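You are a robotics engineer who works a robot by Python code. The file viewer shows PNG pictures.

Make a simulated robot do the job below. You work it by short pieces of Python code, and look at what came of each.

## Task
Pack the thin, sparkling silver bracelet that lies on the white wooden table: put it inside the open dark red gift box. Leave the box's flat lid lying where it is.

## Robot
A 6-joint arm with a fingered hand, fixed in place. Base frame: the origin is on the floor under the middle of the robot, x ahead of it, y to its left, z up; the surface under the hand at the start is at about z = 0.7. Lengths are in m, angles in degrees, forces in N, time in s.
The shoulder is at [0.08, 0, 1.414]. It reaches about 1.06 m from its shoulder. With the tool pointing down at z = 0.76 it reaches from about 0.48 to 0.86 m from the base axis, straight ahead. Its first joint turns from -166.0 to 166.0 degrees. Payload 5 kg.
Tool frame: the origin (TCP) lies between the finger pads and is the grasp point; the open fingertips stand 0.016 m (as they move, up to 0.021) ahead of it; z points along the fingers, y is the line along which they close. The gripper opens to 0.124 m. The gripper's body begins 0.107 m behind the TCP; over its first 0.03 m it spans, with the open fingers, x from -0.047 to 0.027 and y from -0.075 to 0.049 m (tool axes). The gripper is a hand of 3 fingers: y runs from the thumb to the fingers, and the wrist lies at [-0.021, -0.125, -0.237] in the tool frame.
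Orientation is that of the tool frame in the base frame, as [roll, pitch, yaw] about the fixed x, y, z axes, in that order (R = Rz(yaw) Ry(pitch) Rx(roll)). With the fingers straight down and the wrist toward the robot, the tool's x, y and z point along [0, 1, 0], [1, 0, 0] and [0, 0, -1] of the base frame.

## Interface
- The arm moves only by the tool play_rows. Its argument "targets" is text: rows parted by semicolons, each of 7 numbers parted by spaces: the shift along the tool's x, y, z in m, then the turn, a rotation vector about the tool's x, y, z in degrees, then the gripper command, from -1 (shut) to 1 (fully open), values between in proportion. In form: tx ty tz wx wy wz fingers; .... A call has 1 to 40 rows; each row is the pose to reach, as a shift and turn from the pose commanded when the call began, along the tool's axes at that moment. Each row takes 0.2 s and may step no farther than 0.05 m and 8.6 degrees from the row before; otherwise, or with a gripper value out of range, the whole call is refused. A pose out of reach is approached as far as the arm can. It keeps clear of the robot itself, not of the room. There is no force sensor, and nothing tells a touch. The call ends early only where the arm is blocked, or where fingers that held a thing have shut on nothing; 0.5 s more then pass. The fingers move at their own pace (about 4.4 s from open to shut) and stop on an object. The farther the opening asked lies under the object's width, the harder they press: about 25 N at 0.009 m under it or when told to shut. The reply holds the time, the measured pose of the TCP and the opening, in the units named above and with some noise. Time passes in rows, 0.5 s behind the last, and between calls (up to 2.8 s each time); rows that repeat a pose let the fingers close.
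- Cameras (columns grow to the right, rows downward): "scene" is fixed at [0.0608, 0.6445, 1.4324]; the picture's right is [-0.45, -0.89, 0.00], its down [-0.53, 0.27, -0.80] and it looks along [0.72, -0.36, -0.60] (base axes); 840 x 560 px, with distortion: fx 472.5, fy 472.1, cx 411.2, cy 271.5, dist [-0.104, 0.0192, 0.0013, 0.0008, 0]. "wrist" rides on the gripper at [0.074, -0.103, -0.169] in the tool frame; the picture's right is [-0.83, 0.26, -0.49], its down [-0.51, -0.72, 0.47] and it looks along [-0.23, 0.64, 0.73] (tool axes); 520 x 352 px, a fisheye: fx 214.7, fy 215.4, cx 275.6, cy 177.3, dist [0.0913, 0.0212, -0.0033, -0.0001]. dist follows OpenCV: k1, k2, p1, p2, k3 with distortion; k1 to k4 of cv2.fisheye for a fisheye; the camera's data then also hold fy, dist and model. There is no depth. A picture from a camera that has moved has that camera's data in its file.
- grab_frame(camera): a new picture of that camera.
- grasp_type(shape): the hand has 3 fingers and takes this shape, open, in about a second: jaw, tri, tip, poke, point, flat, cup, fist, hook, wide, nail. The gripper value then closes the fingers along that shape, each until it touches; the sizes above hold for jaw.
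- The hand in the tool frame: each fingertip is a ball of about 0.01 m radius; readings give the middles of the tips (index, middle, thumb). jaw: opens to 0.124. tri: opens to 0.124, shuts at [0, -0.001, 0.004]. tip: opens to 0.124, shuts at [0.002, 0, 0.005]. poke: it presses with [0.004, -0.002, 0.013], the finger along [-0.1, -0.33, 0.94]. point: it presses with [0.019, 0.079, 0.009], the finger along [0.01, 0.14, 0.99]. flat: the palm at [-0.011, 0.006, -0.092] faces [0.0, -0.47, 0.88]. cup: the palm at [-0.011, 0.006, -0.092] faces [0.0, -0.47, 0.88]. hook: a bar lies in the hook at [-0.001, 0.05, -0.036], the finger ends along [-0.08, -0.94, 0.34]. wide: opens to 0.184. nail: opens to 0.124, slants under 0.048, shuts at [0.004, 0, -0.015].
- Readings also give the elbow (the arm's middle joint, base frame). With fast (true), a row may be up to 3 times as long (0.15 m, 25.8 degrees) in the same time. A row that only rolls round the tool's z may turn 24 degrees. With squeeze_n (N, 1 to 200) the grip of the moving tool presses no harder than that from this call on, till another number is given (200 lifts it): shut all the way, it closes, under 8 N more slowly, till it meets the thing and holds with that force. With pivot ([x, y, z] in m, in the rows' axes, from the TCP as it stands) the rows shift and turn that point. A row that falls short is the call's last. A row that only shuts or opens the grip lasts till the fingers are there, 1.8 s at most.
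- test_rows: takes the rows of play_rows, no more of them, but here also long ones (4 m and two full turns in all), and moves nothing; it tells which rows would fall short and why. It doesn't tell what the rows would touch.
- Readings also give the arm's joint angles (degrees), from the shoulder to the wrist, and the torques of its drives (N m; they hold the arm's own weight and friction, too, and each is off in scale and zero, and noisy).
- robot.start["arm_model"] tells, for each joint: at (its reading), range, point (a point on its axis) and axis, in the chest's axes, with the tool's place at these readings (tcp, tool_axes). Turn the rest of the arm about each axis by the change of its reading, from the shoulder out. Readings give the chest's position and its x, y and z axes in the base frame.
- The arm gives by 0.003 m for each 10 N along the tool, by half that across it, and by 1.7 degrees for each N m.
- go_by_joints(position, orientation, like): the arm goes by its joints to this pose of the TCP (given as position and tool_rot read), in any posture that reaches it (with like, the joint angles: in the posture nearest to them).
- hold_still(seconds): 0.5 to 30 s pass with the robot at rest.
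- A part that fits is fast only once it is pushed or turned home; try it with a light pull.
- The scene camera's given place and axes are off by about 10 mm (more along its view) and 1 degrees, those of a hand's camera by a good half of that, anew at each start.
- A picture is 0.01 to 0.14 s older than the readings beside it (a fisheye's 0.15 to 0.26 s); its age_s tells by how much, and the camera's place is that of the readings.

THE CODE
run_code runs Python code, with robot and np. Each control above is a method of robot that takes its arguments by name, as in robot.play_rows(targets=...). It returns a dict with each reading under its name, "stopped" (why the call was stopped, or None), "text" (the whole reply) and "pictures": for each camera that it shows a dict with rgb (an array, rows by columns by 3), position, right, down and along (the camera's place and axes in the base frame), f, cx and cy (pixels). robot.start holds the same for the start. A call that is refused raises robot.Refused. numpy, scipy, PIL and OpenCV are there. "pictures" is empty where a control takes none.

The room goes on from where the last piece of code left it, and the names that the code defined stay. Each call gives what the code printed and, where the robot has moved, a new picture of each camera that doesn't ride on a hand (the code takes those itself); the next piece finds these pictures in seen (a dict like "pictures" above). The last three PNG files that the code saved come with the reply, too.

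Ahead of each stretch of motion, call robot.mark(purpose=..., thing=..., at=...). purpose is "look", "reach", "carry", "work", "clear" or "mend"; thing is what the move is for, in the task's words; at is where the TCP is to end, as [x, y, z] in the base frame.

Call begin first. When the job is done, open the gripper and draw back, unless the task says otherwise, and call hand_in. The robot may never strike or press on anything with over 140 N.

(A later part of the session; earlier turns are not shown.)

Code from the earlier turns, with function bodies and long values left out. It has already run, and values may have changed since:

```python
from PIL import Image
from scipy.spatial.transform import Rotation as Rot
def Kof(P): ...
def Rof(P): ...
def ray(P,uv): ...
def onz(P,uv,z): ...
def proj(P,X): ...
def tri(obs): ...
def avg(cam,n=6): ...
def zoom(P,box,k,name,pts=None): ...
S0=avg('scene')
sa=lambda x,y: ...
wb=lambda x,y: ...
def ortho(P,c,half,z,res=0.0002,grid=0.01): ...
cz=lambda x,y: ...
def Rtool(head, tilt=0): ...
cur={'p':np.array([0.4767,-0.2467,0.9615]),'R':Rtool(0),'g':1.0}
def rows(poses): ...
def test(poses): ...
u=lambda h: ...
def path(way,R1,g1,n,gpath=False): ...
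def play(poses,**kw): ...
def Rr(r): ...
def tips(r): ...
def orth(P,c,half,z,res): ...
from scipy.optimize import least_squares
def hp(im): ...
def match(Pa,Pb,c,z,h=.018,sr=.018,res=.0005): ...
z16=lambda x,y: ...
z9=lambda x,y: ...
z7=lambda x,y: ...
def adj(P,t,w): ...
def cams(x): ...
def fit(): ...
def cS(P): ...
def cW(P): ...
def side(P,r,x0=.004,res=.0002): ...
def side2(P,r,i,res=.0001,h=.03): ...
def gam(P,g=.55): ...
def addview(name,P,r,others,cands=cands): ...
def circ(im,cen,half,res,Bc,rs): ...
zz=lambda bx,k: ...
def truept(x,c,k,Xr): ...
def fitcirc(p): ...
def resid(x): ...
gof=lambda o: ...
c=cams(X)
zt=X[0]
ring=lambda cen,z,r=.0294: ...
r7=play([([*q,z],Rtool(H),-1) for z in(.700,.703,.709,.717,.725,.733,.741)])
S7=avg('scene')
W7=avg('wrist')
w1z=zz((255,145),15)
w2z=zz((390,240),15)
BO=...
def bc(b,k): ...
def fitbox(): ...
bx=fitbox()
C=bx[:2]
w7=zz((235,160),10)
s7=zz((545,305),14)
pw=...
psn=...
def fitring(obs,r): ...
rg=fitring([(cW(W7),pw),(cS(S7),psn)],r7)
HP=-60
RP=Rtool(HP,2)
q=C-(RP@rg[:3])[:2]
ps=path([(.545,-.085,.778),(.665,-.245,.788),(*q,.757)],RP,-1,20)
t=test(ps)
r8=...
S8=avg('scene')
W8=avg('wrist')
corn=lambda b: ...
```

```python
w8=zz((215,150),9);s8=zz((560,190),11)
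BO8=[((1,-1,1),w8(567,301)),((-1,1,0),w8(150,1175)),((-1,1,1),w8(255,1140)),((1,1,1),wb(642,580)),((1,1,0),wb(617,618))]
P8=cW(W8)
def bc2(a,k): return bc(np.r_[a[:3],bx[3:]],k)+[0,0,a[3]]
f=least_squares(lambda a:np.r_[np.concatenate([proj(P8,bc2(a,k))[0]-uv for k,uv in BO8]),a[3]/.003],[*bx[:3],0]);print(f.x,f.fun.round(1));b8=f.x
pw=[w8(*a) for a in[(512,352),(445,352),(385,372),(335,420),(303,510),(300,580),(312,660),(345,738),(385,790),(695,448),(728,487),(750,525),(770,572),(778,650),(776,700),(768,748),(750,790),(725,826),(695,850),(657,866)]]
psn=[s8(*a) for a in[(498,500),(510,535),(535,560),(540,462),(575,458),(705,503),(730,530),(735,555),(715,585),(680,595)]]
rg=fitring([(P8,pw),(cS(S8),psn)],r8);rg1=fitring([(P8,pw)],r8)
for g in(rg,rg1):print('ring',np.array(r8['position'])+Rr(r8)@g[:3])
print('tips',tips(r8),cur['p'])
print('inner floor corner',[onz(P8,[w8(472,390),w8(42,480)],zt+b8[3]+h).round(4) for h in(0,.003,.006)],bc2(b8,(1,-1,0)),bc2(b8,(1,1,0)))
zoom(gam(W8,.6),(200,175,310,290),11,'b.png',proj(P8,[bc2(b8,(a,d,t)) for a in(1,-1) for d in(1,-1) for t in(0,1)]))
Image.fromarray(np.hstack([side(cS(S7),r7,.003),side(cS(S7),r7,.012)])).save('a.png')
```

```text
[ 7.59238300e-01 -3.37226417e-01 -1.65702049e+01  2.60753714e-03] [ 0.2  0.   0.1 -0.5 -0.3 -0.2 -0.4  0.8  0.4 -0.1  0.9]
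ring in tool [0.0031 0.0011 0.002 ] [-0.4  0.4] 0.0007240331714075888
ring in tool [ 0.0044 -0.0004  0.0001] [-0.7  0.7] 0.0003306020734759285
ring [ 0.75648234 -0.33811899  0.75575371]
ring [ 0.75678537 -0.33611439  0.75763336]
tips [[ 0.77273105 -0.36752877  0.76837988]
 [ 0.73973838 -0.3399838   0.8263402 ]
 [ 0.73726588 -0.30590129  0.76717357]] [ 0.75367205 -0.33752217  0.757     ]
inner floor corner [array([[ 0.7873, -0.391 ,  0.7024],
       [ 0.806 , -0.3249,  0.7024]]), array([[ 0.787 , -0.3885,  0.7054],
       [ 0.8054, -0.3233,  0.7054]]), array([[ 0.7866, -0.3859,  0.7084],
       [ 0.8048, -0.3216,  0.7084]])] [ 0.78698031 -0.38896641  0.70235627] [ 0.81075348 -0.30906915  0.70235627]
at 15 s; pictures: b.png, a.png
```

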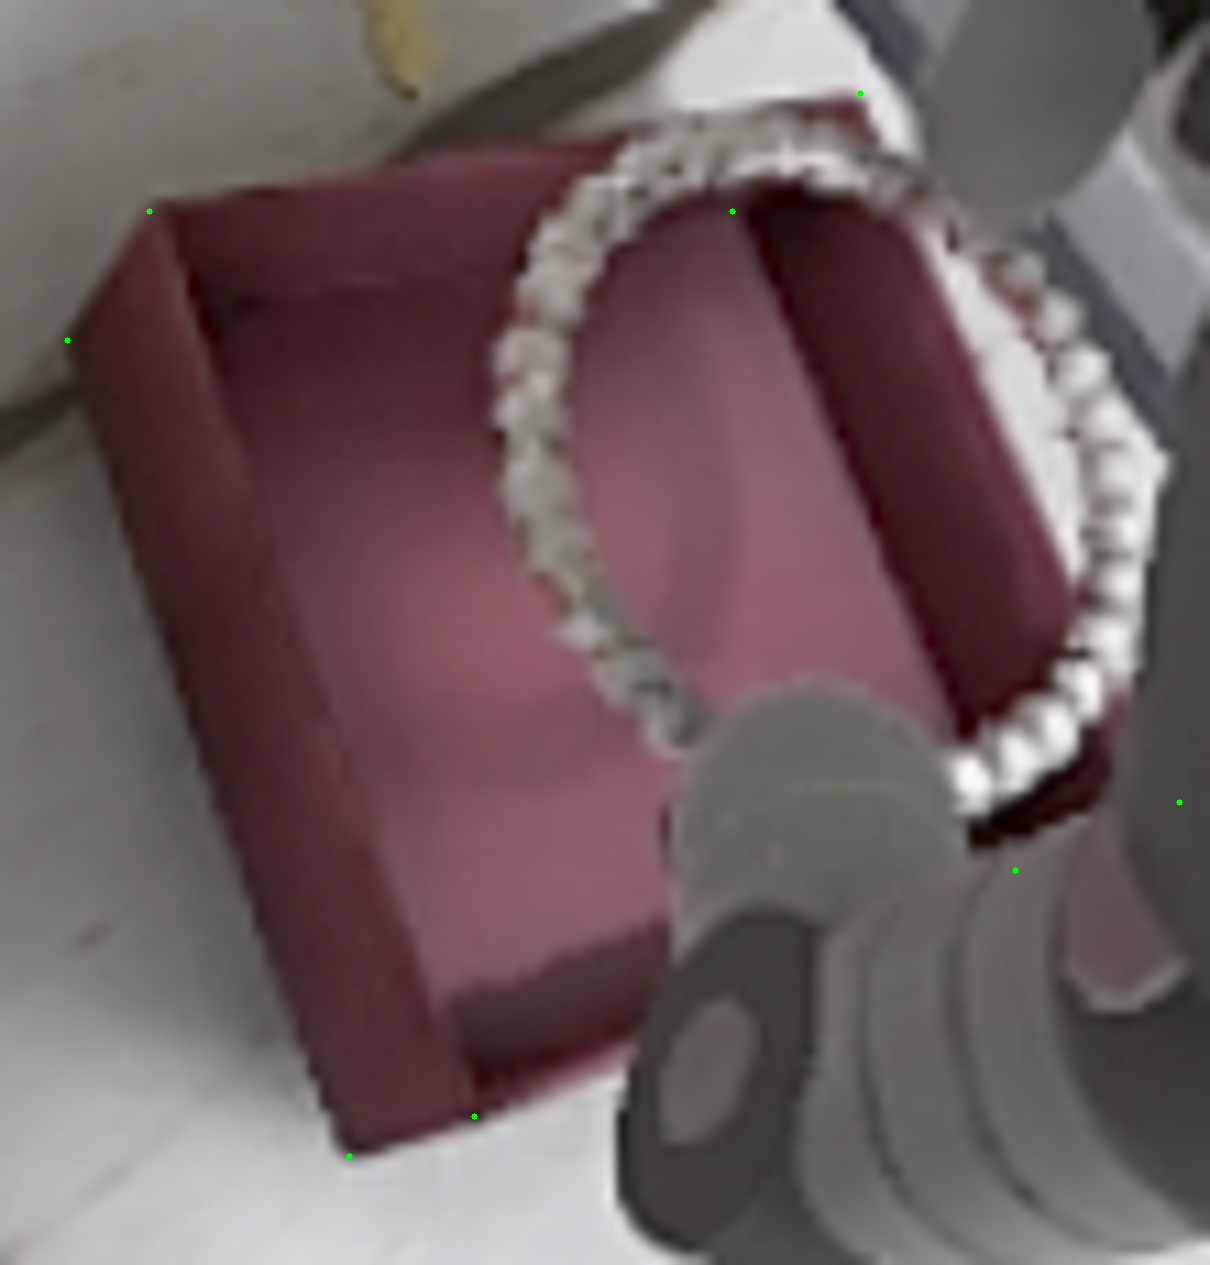

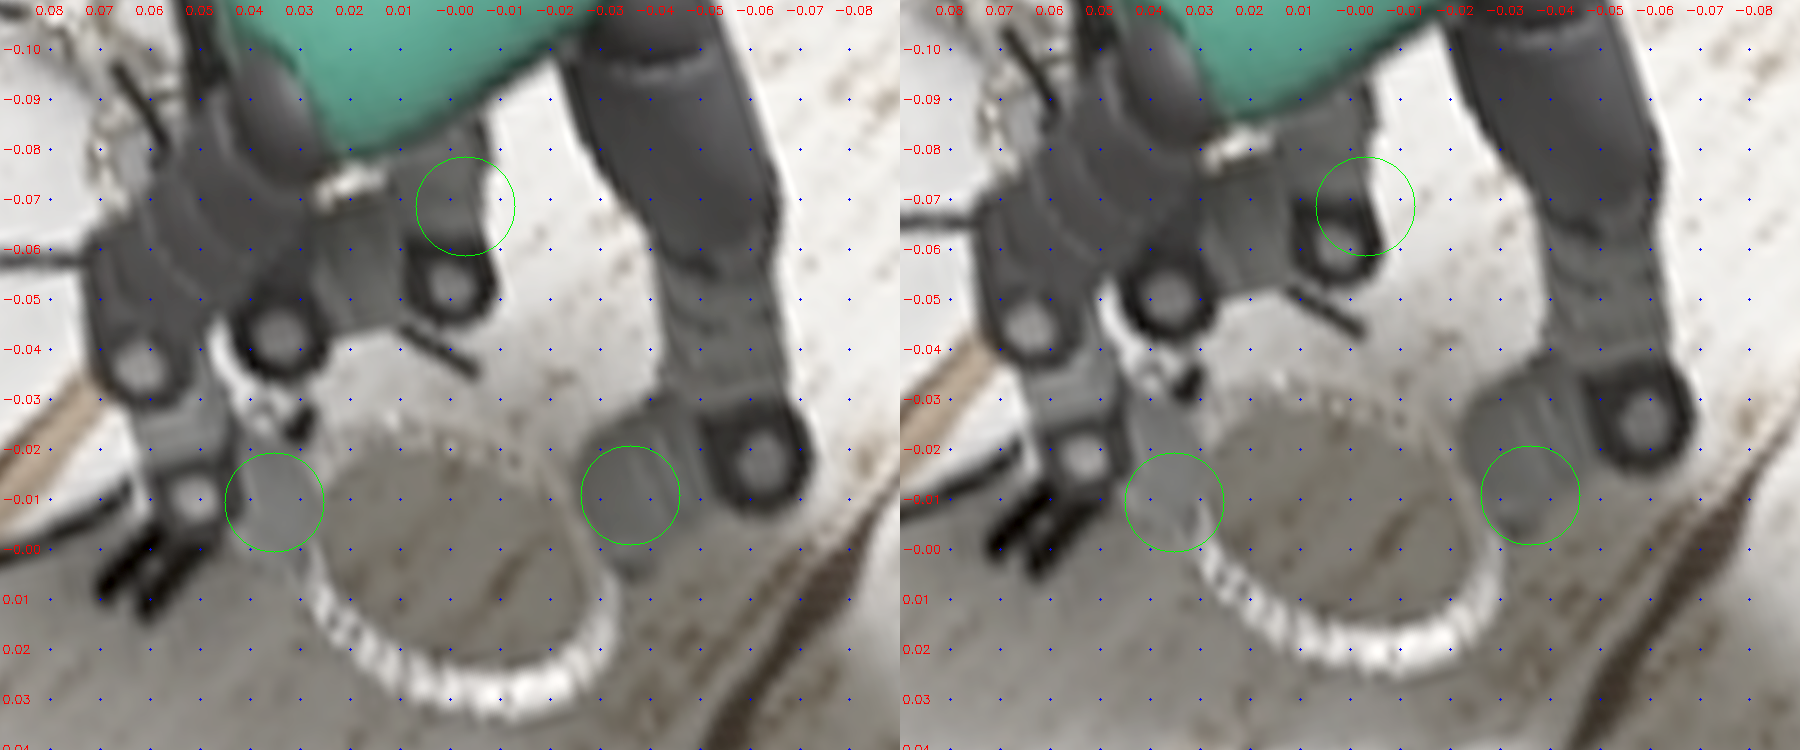

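```python
q=cur['p'][:2]+np.array([.0027,-.0008]);RP=Rtool(-61,0.5)
robot.mark(purpose='carry',thing='silver bracelet',at=[float(q[0]),float(q[1]),0.725])
ps=[([*q,z],RP,-1) for z in(.749,.741,.734,.729,.725)]
t=test(ps);print(t)
if t.startswith('every'): r9=play(ps)
```

```text
every row is in reach
fingertips at the last pose, as now bent (base frame): [[0.776, -0.368, 0.735], [0.744, -0.342, 0.794], [0.741, -0.306, 0.736]]
time_s: 16.2
position: [0.7561, -0.3382, 0.7249]
tool_rot: [179.2, -0.2, 29.0]
opening: 0.054
shape: nail
fingertips: [[0.0025, 0.0351, -0.0094], [-0.0123, -0.0031, -0.0688], [0.0026, -0.036, -0.0108]]
joint angles: [21.7, 45.2, 0.0, 20.5, -36.2, -40.6, 62.0]
joint torques: [0.37, 22.67, 0.37, 8.84, -0.54, 0.61, -0.02]
elbow: [0.3796, -0.1184, 1.1511]
joints allow a turn about the tool's z of: [0.0, -50.0]
chest position: [0.0004, 0.0012, 1.4137]
chest axes: [[1.0, 0.0, 0.0], [0.0, 1.0, 0.0], [0.0, 0.0, 1.0]]
at 16 s; pictures: scene
```

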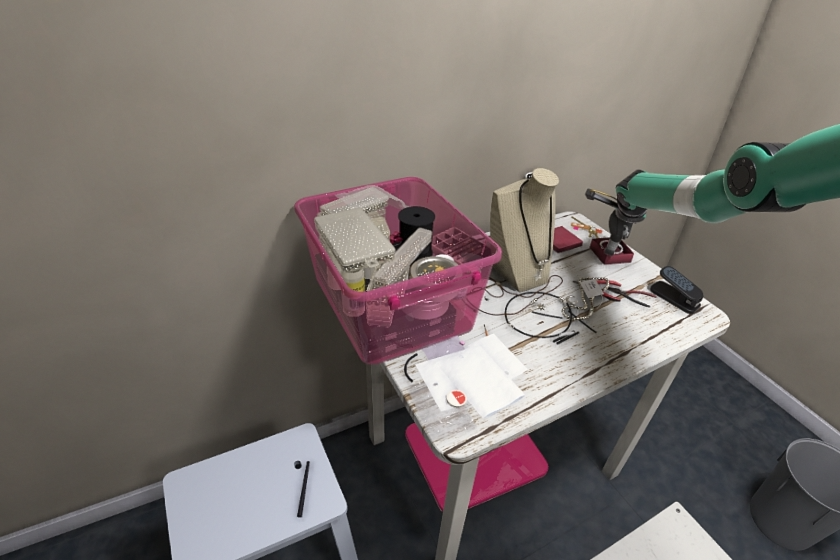

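```python
S9=avg('scene');W9=avg('wrist')
zoom(gam(W9,.6),(215,160,335,295),10,'b.png',proj(cW(W9),[bc2(b8,(a,d,t)) for a in(1,-1) for d in(1,-1) for t in(0,1)]))
zoom(gam(S9,.8),(560,190,670,290),11,'c.png',proj(cS(S9),corn(bx)))
```

```text
at 16 s; pictures: b.png, c.png
```

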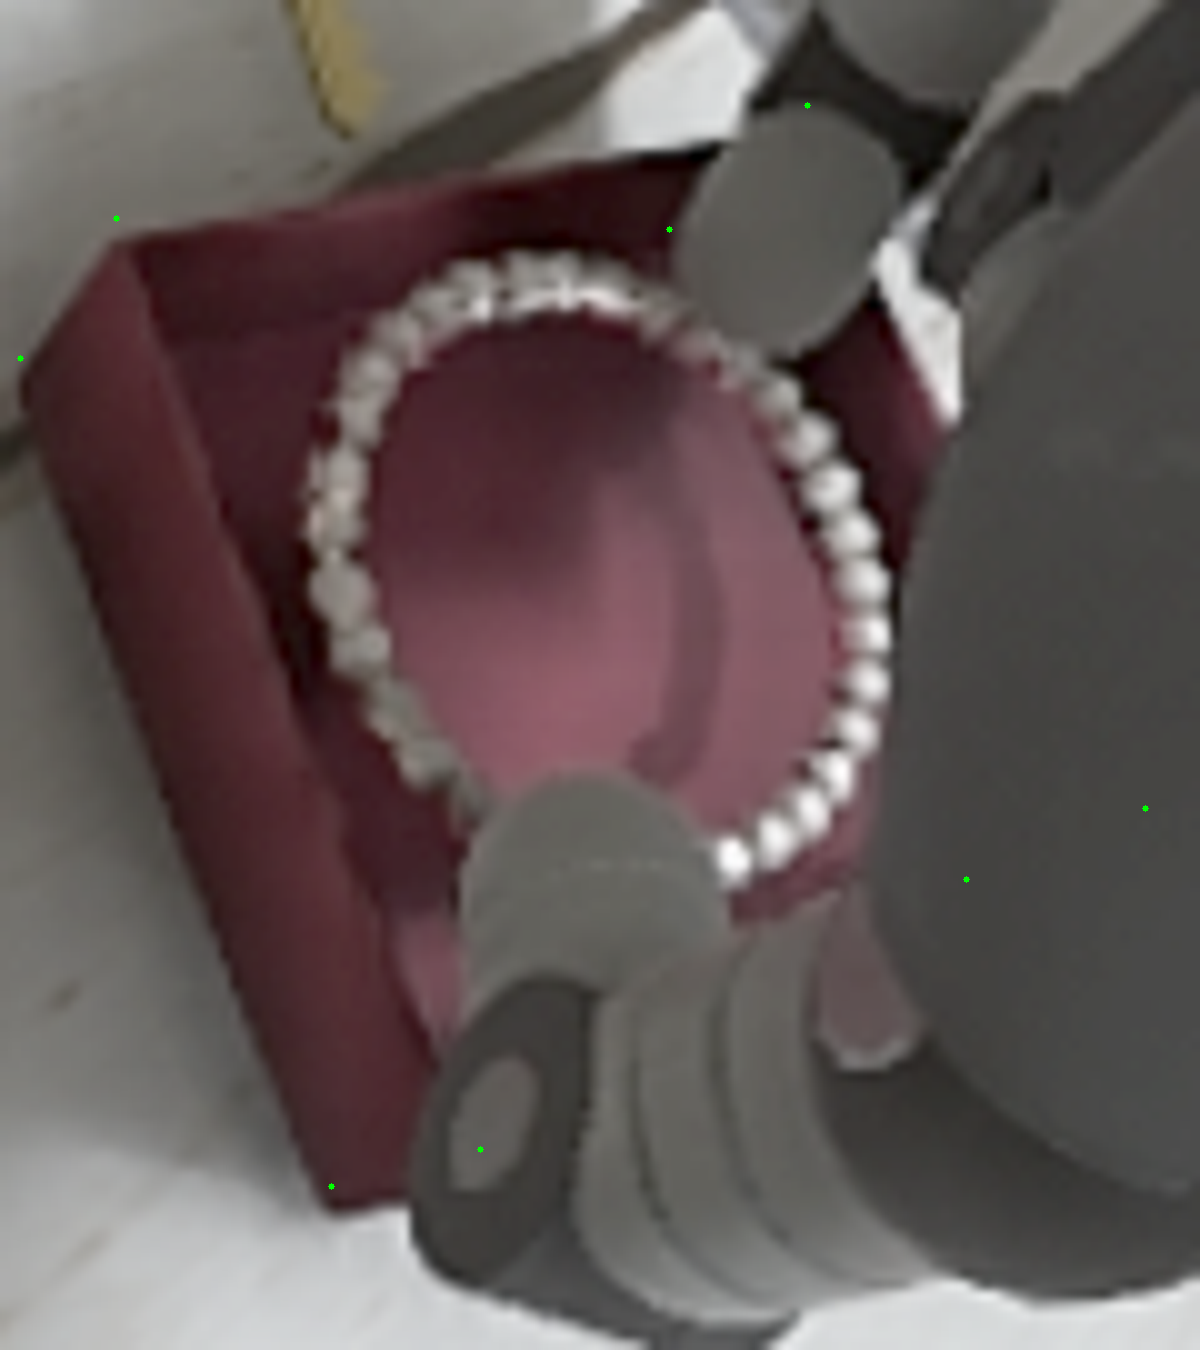

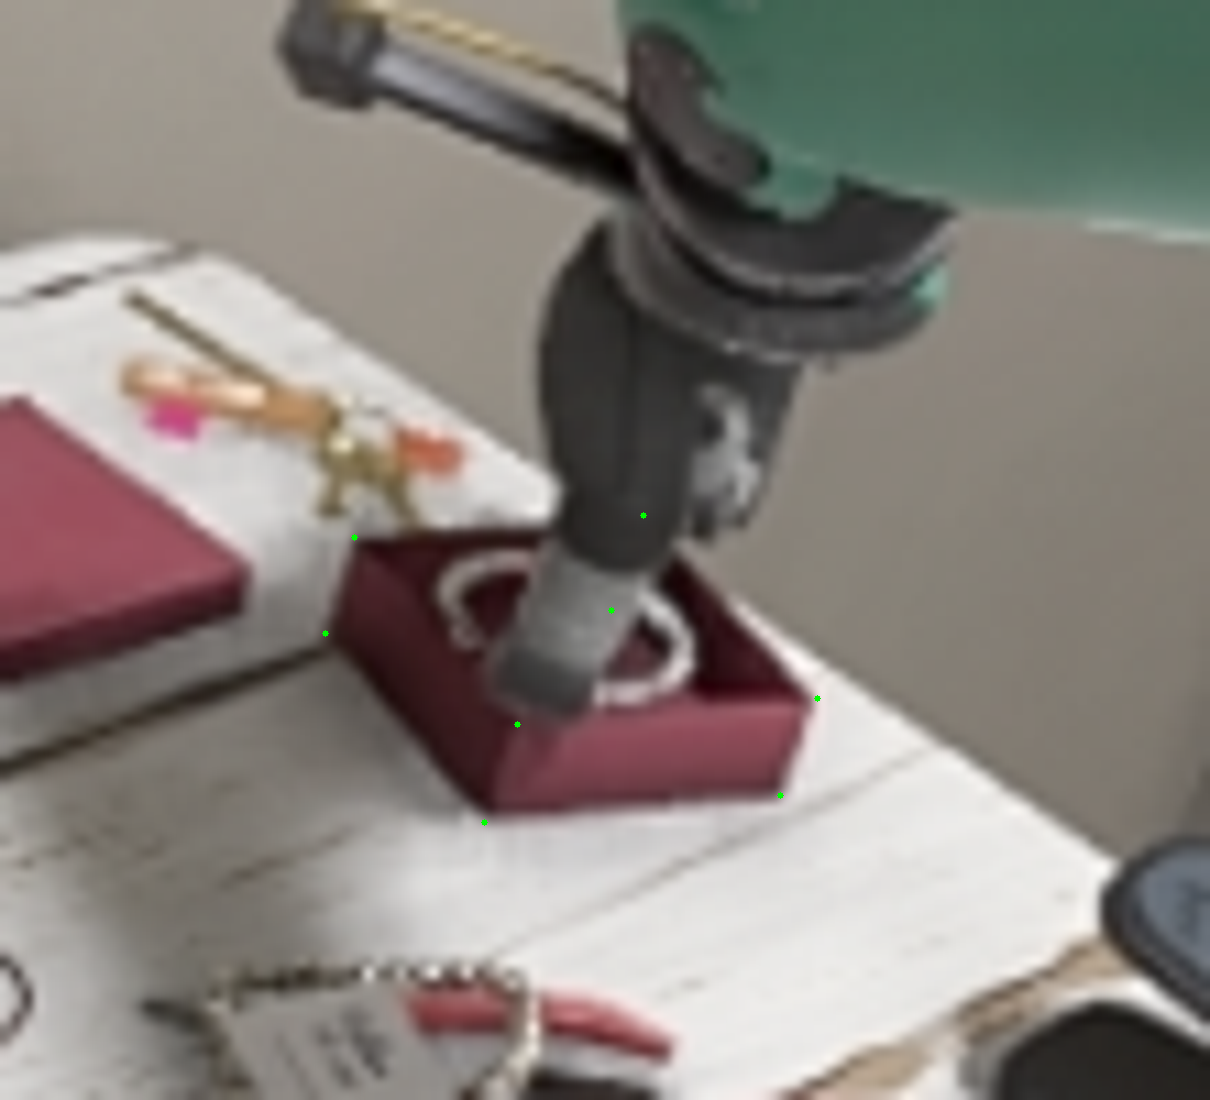

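```python
w9=zz((215,160),10);P9=cW(W9)
BO9=[((1,1,1),w9(118,242)),((1,1,0),w9(17,382)),((-1,1,0),w9(333,1217))]
f=least_squares(lambda a:np.r_[np.concatenate([proj(P9,bc2(a,k))[0]-uv for k,uv in BO9]),a[3]/.002,(a[2]+16.4)/.5],[*bx[:3],0]);print(f.x.round(4),f.fun.round(1));b9=f.x
pw=[w9(*a) for a in[(565,285),(478,292),(405,335),(365,395),(338,490),(342,590),(362,655),(425,760),(780,395),(812,438),(832,485),(850,533),(862,580),(868,632),(865,683),(855,730),(832,773),(808,812),(775,840),(733,860)]]
rg1=fitring([(P9,pw)],r9);rc=np.array(r9['position'])+Rr(r9)@rg1[:3];print(rc,'rim',zt+b9[3]+bx[5])
psn=[s8(*a) for a in[(447,592),(460,625),(470,568),(515,558),(655,605),(680,635),(683,662),(660,688),(620,694)]]
for z in(.723,.726):print(z,fitcirc(onz(cS(S9),psn,z)))
```

```text
[ 7.57300e-01 -3.36300e-01 -1.64736e+01  1.40000e-03] [-0.3  0.5  0.3  0.2 -0.1 -0.6  0.7 -0.1]
ring in tool [ 0.0049 -0.0001 -0.0003] [-0.6  2. ] 0.00022809082645482856
[ 0.76029667 -0.33576791  0.72524157] rim 0.7305693562336126
0.723 [ 0.76097634 -0.3398379   0.02961511]
0.726 [ 0.75802803 -0.33558427  0.02948778]
at 16 s; pictures: none, as the robot has not moved
```

```python
q=cur['p'][:2]+np.array([-.002,-.0003])
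robot.mark(purpose='clear',thing='silver bracelet',at=[float(q[0]),float(q[1]),0.723])
r10=play([([*q,.723],RP,-1),([*q,.723],RP,gof(.059))])
```

```text
time_s: 17.4
position: [0.7544, -0.3383, 0.7234]
tool_rot: [179.3, -0.2, 29.0]
opening: 0.0591
shape: nail
fingertips: [[0.0008, 0.038, -0.005], [-0.0123, -0.0031, -0.0688], [0.0001, -0.0362, -0.0072]]
joint angles: [21.8, 45.4, 0.0, 19.7, -36.4, -40.2, 62.3]
joint torques: [0.56, 21.02, 1.18, 7.04, -0.41, 0.29, -0.14]
elbow: [0.3821, -0.1169, 1.1497]
joints allow a turn about the tool's z of: [0.0, -50.0]
chest position: [0.0003, 0.0012, 1.4137]
chest axes: [[1.0, 0.0, 0.0001], [0.0, 1.0, 0.0], [-0.0001, 0.0, 1.0]]
at 17 s; pictures: scene
```

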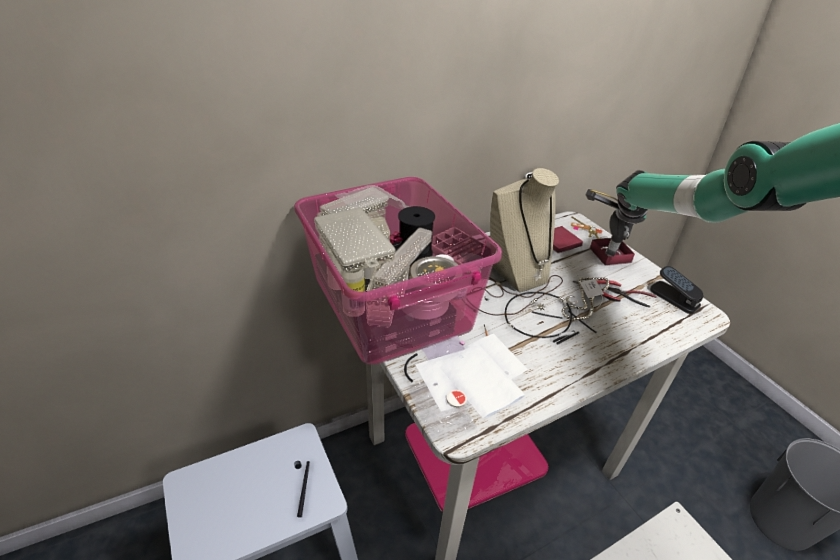

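```python
S10=avg('scene');W10=avg('wrist')
zoom(gam(W10,.6),(215,160,335,295),8,'b.png')
zoom(gam(S10,.8),(560,190,670,290),9,'c.png',proj(cS(S10),corn(bx)))
```

```text
at 17 s; pictures: b.png, c.png
```

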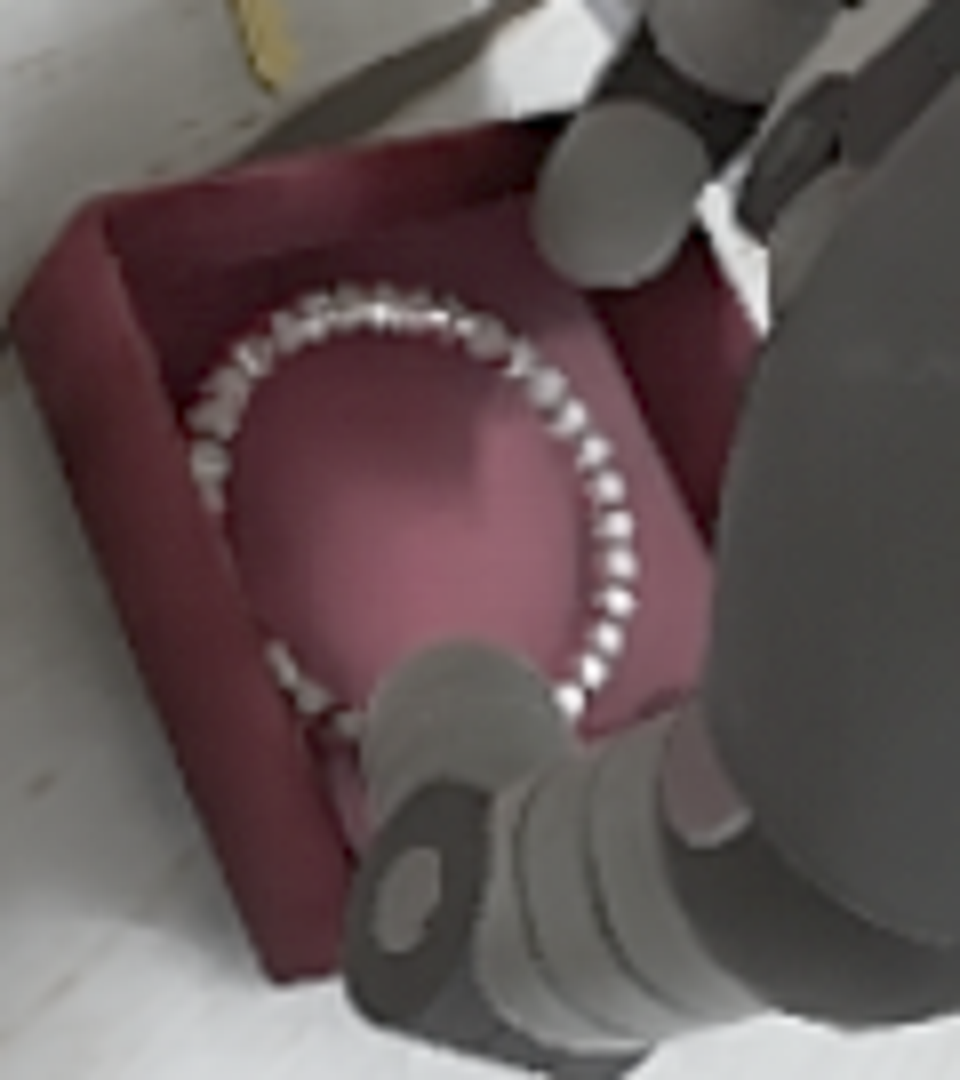

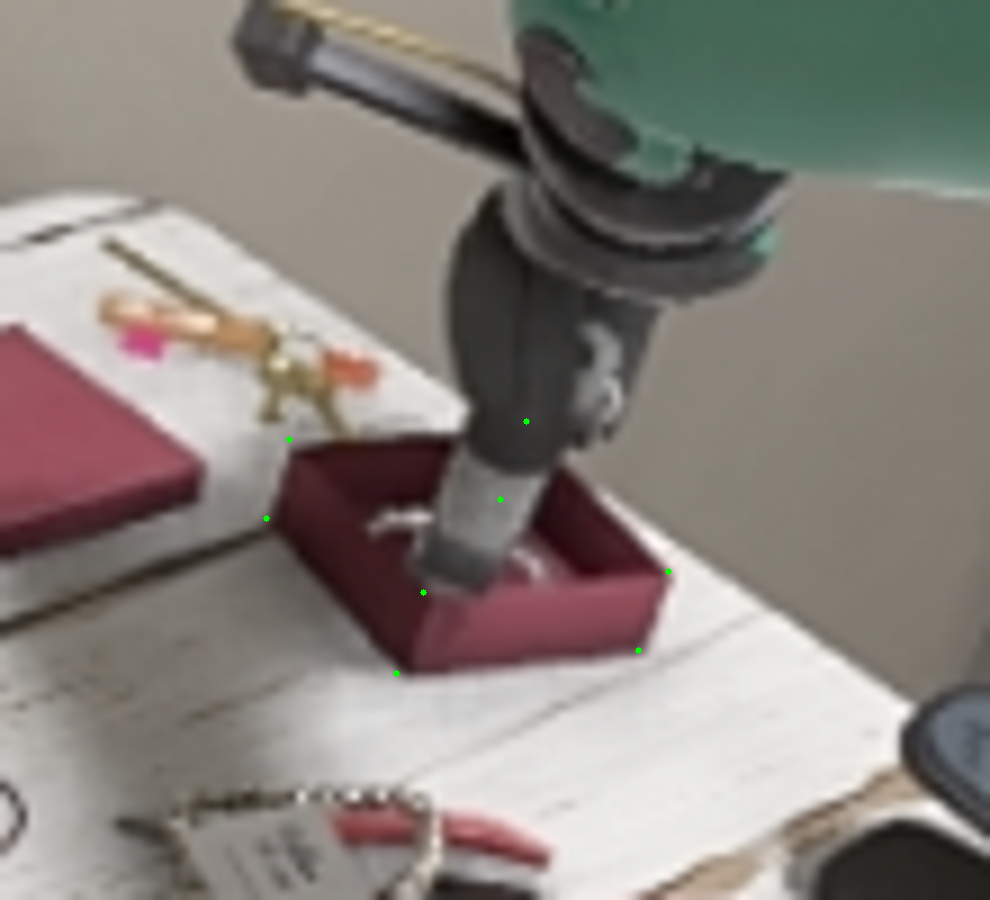

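```python
q=cur['p'][:2].copy();end=np.array([.68,-.305,.87])
robot.mark(purpose='clear',thing='dark red gift box',at=end.tolist())
ps=[([*q,z],RP,gof(.056)) for z in(.729,.742,.762)]
a=np.array([*q,.762])
for s,sz in((.08,.22),(.25,.45),(.48,.65),(.72,.82),(.9,.94),(1,1)):
    ps.append(([*(a[:2]+s*(end-a)[:2]),a[2]+sz*(end-a)[2]],Rtool(-61+20*s,.5),1.0))
t=test(ps);print(t)
if t.startswith('every'): r11=play(ps,squeeze_n=200)
```

```text
every row is in reach
fingertips at the last pose, as now bent (base frame): [[0.709, -0.329, 0.876], [0.669, -0.313, 0.939], [0.653, -0.281, 0.877]]
time_s: 19.7
position: [0.6802, -0.305, 0.8703]
tool_rot: [179.3, 0.1, 49.0]
opening: 0.1176
shape: nail
fingertips: [[0.0003, 0.0703, 0.003], [-0.0128, -0.0048, -0.057], [0.0001, -0.0722, 0.0021]]
joint angles: [25.8, 20.2, 0.0, 86.6, -9.9, -70.4, 15.4]
joint torques: [0.51, 17.35, 0.59, 9.94, -0.11, 1.27, 0.16]
elbow: [0.2392, -0.0794, 1.0369]
joints allow a turn about the tool's z of: [100.0, -110.0]
chest position: [0.0005, 0.0011, 1.4137]
chest axes: [[1.0, 0.0, -0.0001], [0.0, 1.0, 0.0001], [0.0001, -0.0001, 1.0]]
at 20 s; pictures: scene
```

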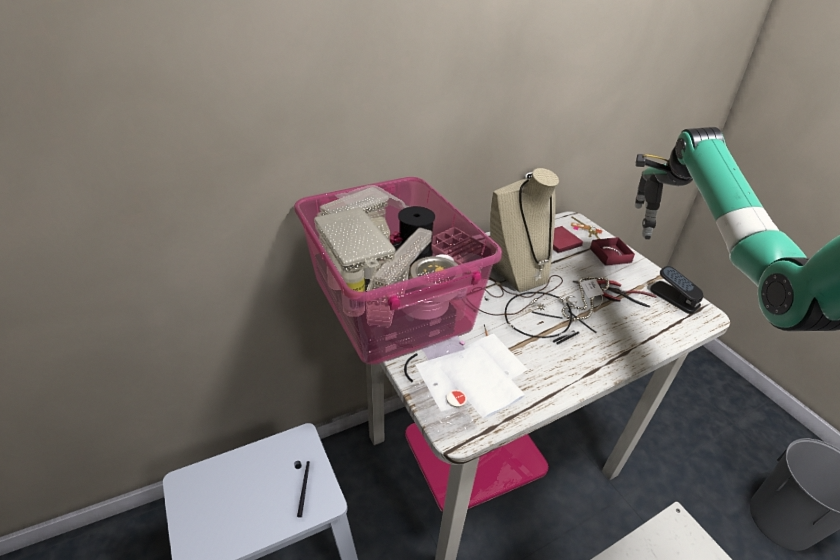

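```python
S11=avg('scene');W11=avg('wrist')
zoom(W11,(0,0,520,352),3,'a.png')
box=(380,160,740,440)
Image.fromarray(np.hstack([np.array(Image.fromarray(P['rgb']).crop(box).resize((1080,840),Image.LANCZOS)) for P in(S0,S11)])).save('b.png')
Image.fromarray(np.clip(128+(S11['rgb'].astype(int)-S0['rgb']),0,255).astype(np.uint8)).crop(box).resize((1080,840)).save('c.png')
```

```text
at 25 s; pictures: a.png, c.png
```

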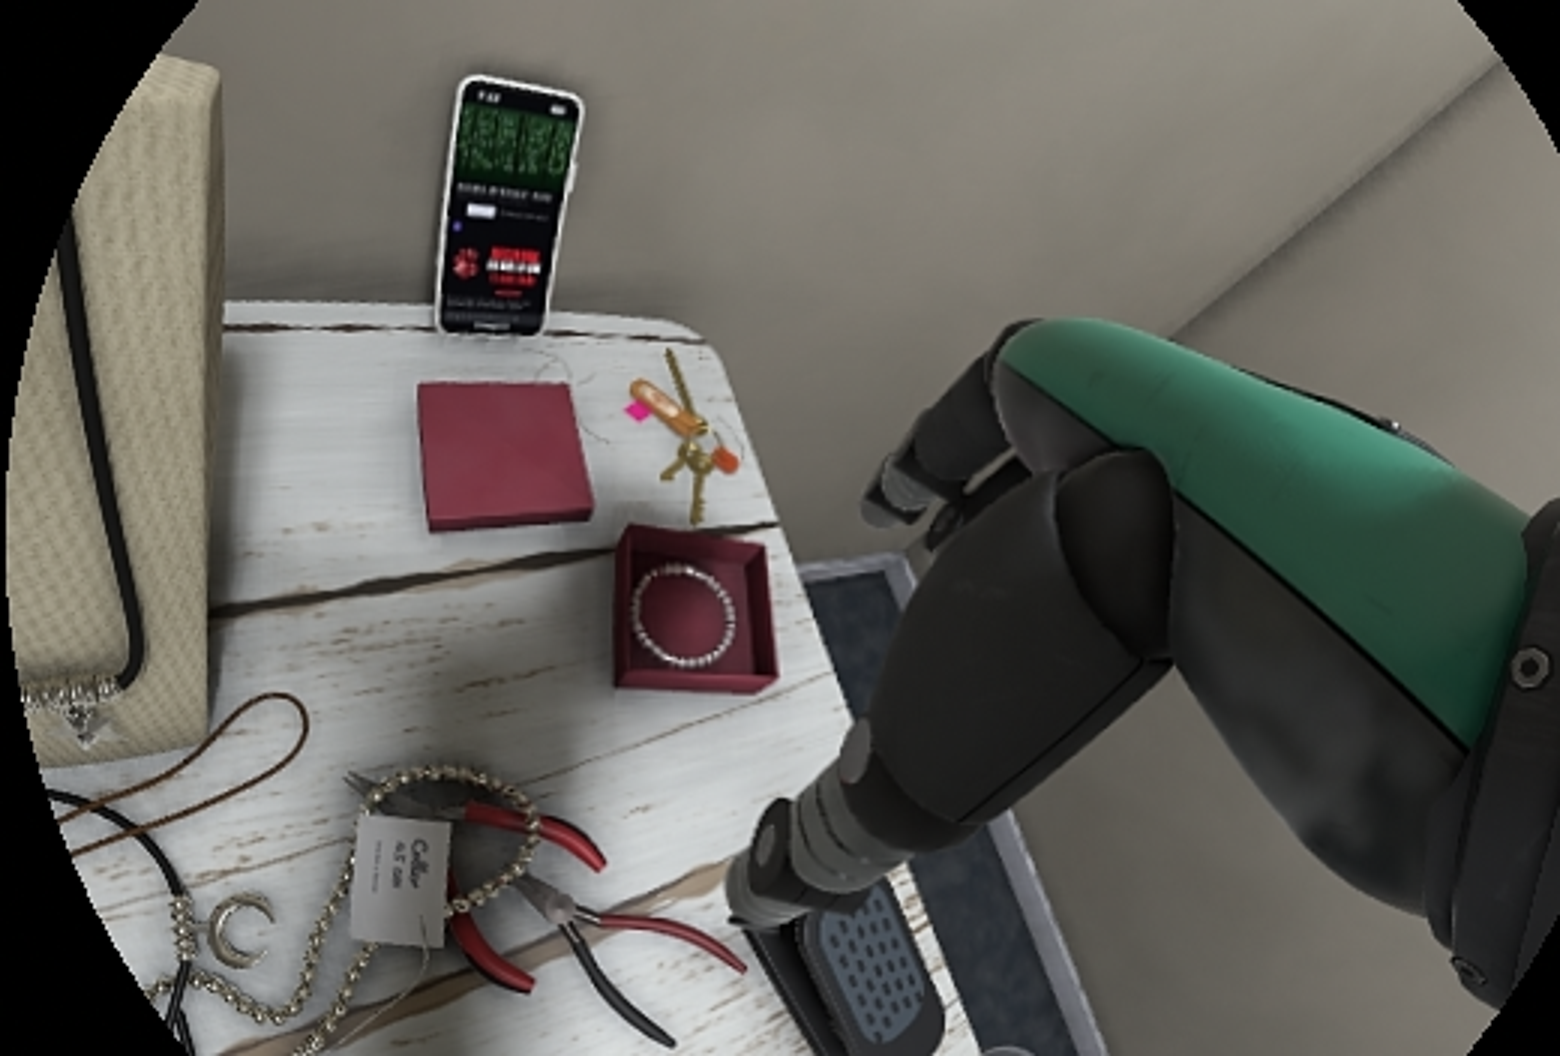

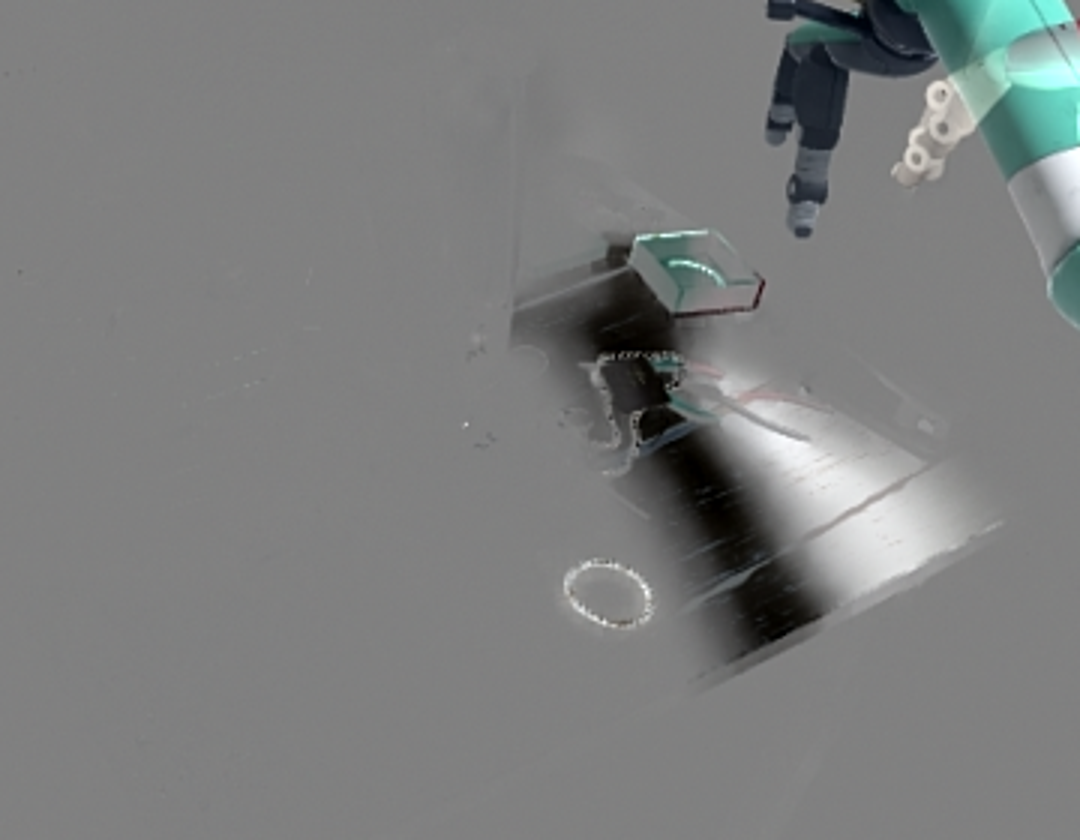

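Request:
hand_in()

```text
Handed in.
```

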